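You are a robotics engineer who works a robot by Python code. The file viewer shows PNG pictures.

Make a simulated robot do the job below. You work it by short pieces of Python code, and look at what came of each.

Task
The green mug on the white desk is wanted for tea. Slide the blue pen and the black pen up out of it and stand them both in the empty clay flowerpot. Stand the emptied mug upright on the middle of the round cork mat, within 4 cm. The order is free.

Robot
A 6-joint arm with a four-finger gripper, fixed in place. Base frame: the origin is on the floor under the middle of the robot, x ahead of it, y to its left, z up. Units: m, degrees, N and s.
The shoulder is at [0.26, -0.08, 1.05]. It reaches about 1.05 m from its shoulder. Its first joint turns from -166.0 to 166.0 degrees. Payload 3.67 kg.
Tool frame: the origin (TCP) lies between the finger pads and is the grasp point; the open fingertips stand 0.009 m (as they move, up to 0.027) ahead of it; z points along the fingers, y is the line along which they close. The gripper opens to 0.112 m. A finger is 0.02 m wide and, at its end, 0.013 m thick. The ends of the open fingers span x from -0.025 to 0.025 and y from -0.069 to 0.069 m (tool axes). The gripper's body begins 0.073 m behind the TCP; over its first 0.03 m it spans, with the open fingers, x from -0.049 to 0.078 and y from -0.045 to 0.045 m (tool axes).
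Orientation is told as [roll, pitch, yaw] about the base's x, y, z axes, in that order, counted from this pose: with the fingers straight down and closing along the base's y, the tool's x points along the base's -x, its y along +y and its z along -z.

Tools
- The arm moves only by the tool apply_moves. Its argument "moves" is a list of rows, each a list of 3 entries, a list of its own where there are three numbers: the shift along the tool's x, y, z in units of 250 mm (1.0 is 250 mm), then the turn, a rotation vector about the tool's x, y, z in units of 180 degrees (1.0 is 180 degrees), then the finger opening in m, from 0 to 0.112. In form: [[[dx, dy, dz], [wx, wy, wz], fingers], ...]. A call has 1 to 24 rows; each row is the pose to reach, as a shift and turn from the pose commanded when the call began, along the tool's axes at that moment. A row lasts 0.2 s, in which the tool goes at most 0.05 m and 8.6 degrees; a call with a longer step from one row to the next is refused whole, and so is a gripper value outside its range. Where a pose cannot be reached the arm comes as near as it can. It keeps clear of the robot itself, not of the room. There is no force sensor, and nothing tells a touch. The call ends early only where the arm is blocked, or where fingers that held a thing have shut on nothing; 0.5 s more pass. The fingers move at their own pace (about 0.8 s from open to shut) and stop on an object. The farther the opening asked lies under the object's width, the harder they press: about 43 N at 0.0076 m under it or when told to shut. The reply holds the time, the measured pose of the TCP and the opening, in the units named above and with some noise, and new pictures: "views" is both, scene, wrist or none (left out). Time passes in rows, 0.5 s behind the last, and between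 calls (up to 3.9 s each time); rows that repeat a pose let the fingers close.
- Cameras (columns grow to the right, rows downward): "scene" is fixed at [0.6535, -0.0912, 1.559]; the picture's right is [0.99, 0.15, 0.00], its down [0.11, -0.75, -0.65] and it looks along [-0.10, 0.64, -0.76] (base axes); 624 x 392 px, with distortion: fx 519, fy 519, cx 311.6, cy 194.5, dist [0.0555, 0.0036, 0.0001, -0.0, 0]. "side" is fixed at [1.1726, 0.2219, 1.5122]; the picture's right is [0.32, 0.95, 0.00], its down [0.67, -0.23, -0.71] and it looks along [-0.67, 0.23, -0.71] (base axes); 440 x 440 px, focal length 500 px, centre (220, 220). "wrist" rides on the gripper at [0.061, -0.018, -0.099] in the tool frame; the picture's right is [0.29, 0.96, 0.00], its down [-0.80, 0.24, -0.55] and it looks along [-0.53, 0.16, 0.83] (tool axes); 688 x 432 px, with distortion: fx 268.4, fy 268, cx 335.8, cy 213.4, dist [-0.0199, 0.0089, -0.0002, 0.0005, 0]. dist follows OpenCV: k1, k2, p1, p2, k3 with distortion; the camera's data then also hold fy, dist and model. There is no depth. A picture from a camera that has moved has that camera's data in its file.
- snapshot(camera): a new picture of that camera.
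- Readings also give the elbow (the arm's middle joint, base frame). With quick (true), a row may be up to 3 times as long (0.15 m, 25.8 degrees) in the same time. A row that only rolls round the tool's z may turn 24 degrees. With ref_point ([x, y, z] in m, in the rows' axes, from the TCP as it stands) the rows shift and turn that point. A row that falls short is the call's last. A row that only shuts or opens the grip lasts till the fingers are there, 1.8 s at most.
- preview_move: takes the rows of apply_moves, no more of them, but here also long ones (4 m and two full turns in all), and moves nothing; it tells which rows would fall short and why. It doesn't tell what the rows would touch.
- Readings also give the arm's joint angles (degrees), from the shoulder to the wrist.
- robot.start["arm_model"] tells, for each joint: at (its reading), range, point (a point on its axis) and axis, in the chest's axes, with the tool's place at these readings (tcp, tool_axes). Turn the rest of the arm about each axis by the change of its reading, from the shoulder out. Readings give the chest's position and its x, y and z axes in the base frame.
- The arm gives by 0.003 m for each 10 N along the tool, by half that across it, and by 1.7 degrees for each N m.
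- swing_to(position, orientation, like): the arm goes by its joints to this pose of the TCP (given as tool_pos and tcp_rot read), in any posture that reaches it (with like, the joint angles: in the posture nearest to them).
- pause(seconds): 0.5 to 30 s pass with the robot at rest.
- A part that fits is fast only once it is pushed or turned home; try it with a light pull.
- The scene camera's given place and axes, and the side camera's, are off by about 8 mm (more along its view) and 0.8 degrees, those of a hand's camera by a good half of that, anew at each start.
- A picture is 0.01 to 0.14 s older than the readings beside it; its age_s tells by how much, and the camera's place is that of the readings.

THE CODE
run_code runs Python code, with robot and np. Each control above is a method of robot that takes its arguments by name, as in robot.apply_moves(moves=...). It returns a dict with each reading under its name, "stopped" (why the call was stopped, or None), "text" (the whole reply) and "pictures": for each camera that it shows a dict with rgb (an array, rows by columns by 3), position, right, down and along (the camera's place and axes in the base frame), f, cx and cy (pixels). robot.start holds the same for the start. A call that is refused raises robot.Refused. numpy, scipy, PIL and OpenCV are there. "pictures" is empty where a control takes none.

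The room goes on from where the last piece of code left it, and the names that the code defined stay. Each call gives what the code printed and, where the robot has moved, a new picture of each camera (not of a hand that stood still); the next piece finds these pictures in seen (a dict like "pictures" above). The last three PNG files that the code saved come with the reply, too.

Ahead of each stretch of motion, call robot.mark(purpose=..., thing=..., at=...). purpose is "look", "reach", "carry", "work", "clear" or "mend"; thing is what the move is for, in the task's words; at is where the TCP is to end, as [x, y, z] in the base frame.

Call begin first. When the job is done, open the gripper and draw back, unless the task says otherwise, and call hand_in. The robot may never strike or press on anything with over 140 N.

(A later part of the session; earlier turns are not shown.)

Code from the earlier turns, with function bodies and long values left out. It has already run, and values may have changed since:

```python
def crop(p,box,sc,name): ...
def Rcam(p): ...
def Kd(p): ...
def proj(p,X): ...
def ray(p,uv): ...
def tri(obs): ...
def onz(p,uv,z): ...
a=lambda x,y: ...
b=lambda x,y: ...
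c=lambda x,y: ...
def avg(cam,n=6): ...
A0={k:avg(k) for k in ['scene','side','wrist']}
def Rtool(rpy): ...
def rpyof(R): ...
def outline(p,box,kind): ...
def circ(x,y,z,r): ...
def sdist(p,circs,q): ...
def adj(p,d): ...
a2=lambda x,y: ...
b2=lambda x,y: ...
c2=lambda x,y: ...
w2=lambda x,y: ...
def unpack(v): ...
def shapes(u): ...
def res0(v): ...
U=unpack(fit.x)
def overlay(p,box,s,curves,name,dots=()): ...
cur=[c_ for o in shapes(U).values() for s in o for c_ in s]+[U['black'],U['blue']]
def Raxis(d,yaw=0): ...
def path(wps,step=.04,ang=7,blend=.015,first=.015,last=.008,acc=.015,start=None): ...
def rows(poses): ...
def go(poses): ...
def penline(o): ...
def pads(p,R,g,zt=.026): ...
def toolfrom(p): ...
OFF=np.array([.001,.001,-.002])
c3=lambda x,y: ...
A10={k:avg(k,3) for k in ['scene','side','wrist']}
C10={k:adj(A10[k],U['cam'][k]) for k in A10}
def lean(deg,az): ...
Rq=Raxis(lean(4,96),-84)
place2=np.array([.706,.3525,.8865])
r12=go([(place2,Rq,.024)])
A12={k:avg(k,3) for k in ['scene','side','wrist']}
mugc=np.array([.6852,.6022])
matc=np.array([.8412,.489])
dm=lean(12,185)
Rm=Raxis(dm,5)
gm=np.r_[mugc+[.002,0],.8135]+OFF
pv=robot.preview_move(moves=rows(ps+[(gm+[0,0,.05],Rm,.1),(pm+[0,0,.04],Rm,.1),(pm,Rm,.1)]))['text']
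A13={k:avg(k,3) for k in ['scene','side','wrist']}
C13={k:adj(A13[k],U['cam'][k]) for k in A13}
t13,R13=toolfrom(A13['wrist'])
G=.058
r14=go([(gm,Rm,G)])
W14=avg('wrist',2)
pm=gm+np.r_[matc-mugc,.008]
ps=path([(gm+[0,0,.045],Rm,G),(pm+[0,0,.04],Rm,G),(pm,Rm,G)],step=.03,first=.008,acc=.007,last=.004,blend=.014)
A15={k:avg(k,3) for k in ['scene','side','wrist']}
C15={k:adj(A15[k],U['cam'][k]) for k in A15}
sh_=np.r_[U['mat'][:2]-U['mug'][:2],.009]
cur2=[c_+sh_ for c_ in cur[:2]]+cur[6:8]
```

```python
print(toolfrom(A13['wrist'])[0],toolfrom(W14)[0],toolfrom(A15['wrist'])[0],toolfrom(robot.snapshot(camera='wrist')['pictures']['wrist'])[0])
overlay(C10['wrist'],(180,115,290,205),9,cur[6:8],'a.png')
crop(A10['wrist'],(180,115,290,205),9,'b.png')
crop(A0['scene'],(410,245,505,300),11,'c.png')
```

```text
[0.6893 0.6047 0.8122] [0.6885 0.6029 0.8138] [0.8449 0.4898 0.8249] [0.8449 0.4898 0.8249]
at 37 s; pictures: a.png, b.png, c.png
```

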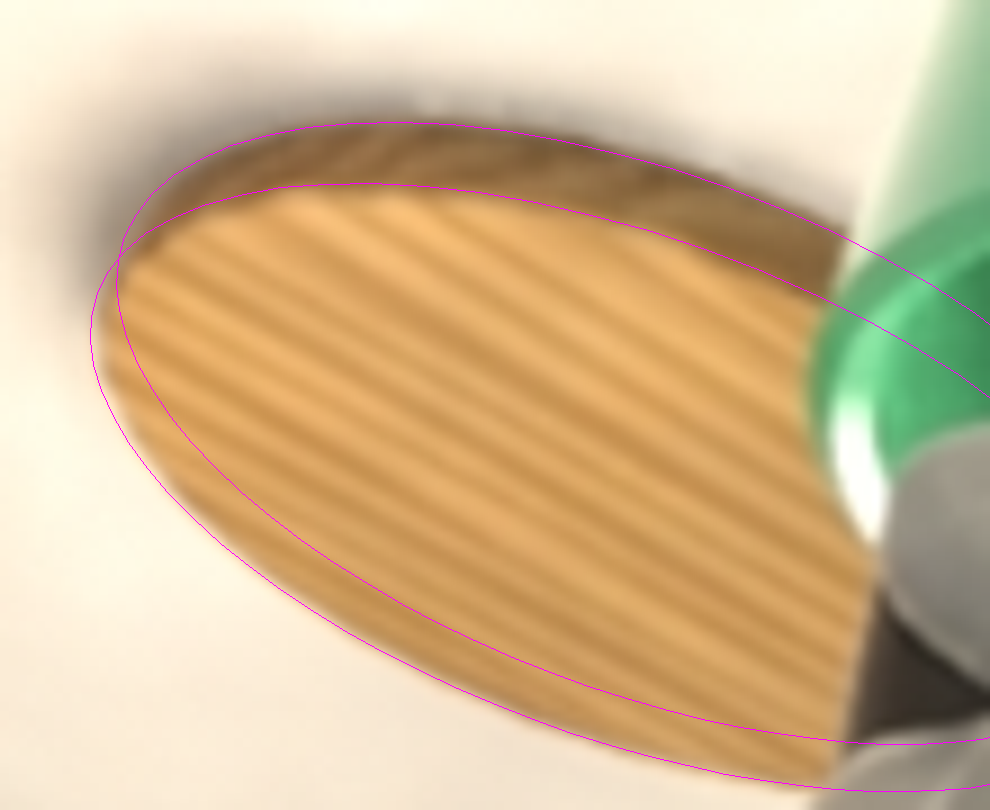

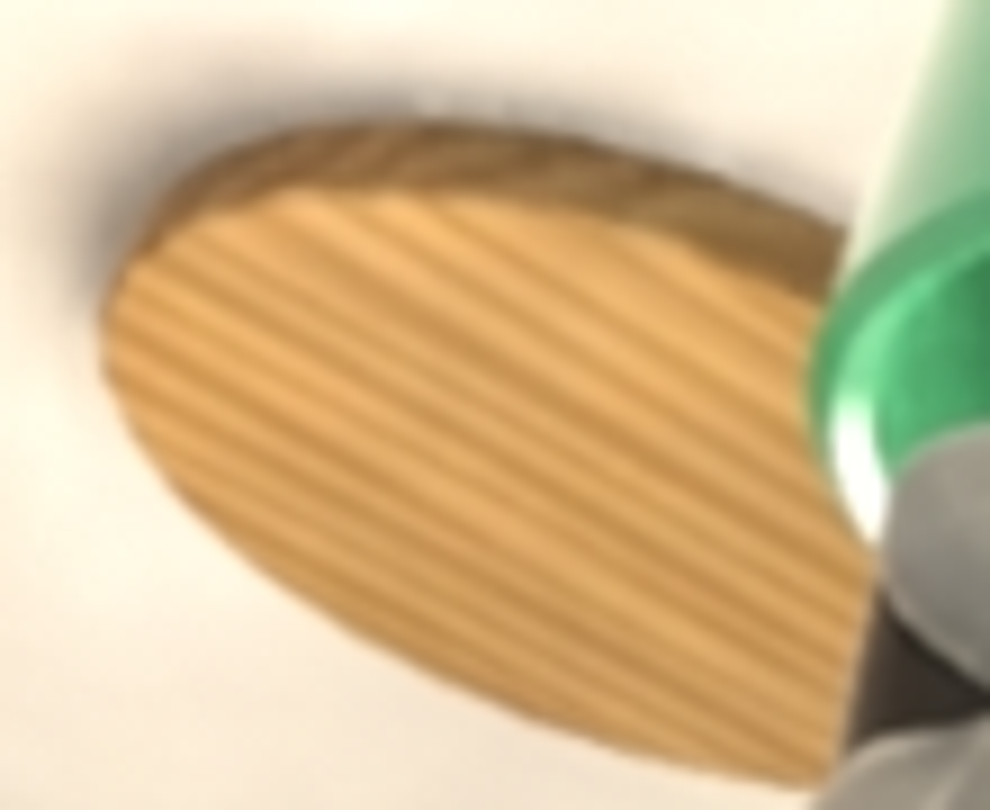

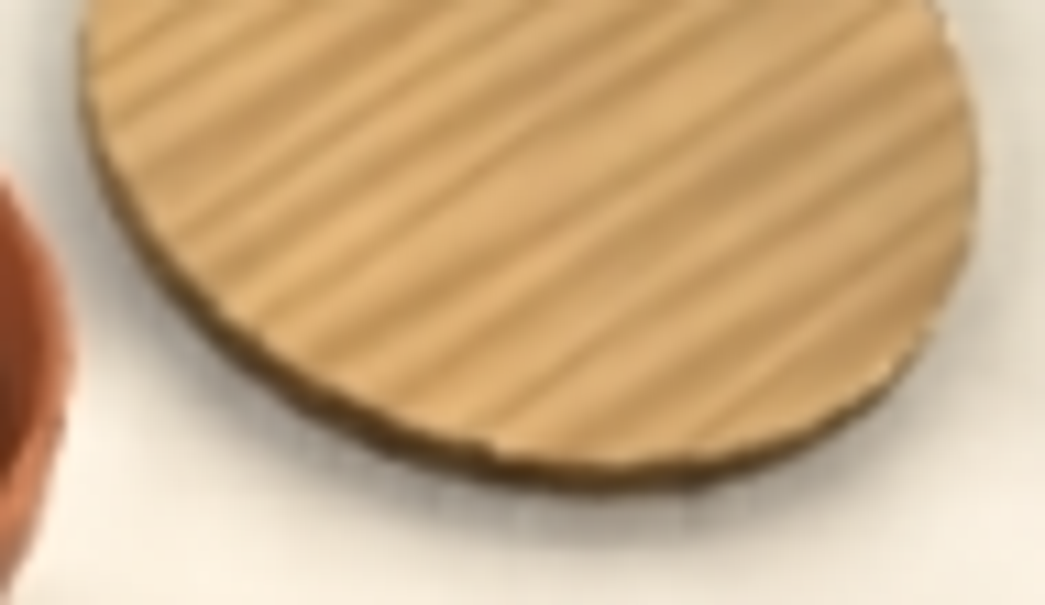

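```python
end=pm+[-.04,-.01,.19]
robot.mark(purpose='clear',thing='green mug',at=end.tolist())
ps=[(pm,Rm,.11)]+path([(pm+[-.006,0,.07],Rm,.11),(end,Rm,.11)],step=.04,first=.012,acc=.012,last=.012,start=(pm,Rm,.11))
pv=robot.preview_move(moves=rows(ps))['text'];print(pv)
assert 'every row' in pv
r16=go(ps)
A16={k:avg(k,3) for k in ['scene','side','wrist']}
C16={k:adj(A16[k],U['cam'][k]) for k in A16}
cur3=cur2+cur[2:6]
overlay(C16['wrist'],(60,0,500,260),2,cur2,'a.png')
overlay(C16['scene'],(335,180,530,340),5,cur3,'b.png')
overlay(C16['side'],(150,250,390,440),4,cur3,'c.png')
```

```text
every row is in reach
time_s: 39.8
tool_pos: [0.804, 0.48, 1.0096]
tcp_rot: [0.0, -12.0, 4.9]
grip_width: 0.1104
joint angles: [-53.6, 52.5, 0.0, 50.3, -9.6, 69.5, 51.5]
elbow: [0.4729, 0.2106, 1.278]
joints allow a turn about the tool's z of: [120.0, -220.0]
chest position: [0.2606, 0.0016, 1.0473]
chest axes: [[1.0, 0.0, -0.0016], [0.0, 1.0, -0.0013], [0.0016, 0.0013, 1.0]]
stopped None cmd [0.8042 0.48   1.0095] [ -0. -12.   5.]
at 40 s; pictures: scene, wrist, side, a.png, b.png, c.png
```

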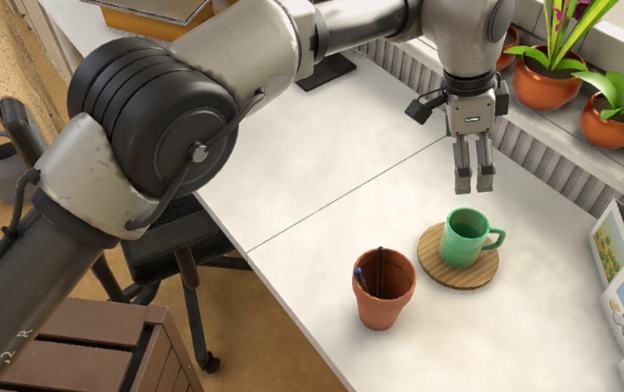

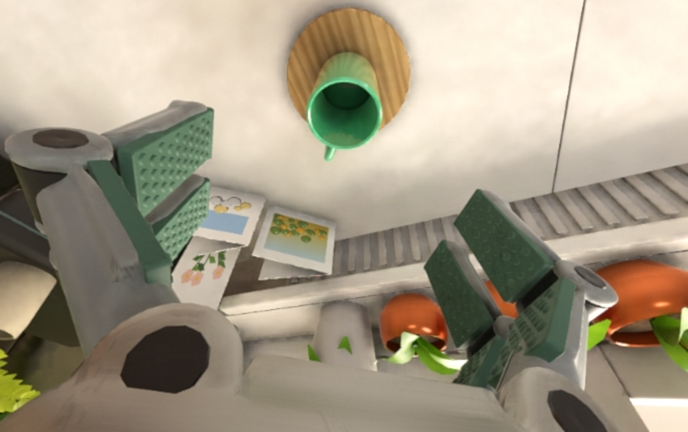

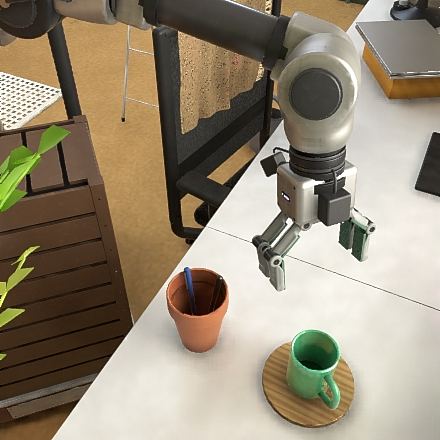

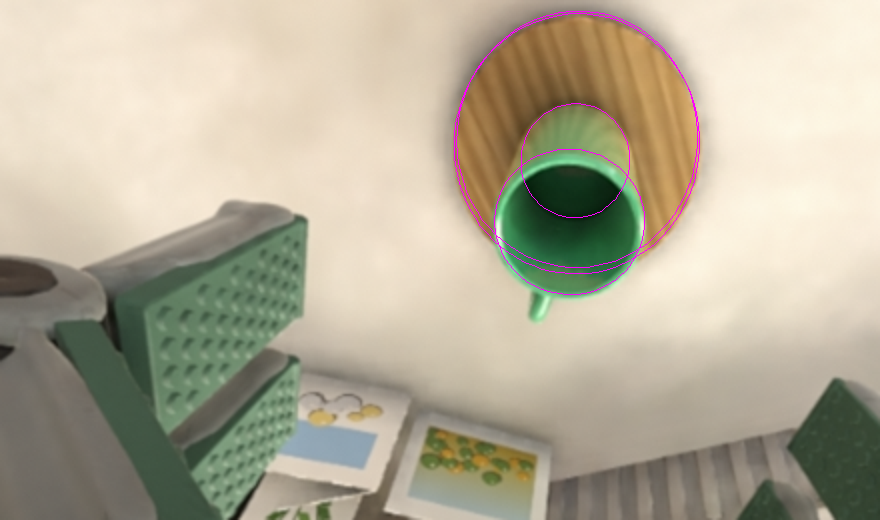

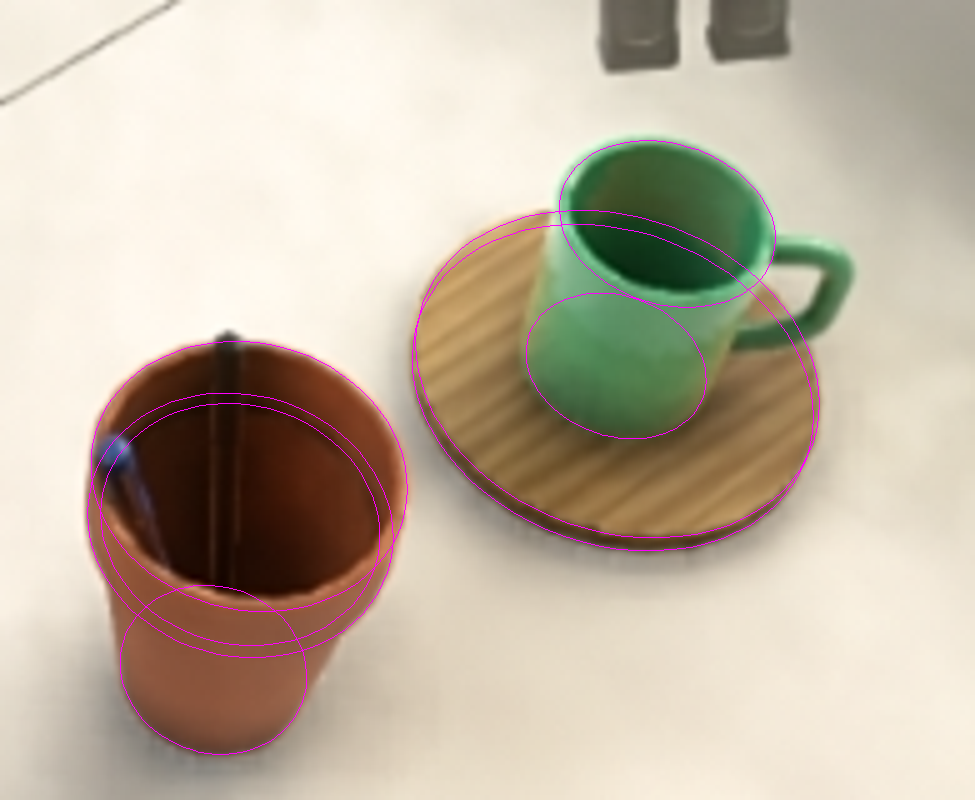

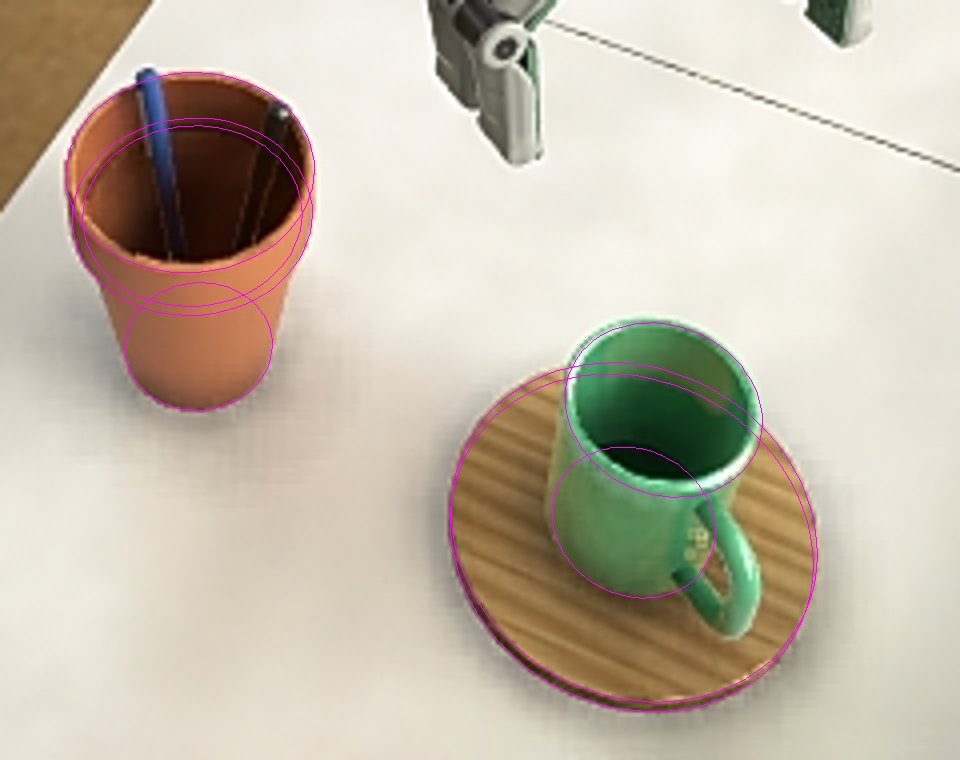

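Request:
hand_in()

```text
Handed in.
```

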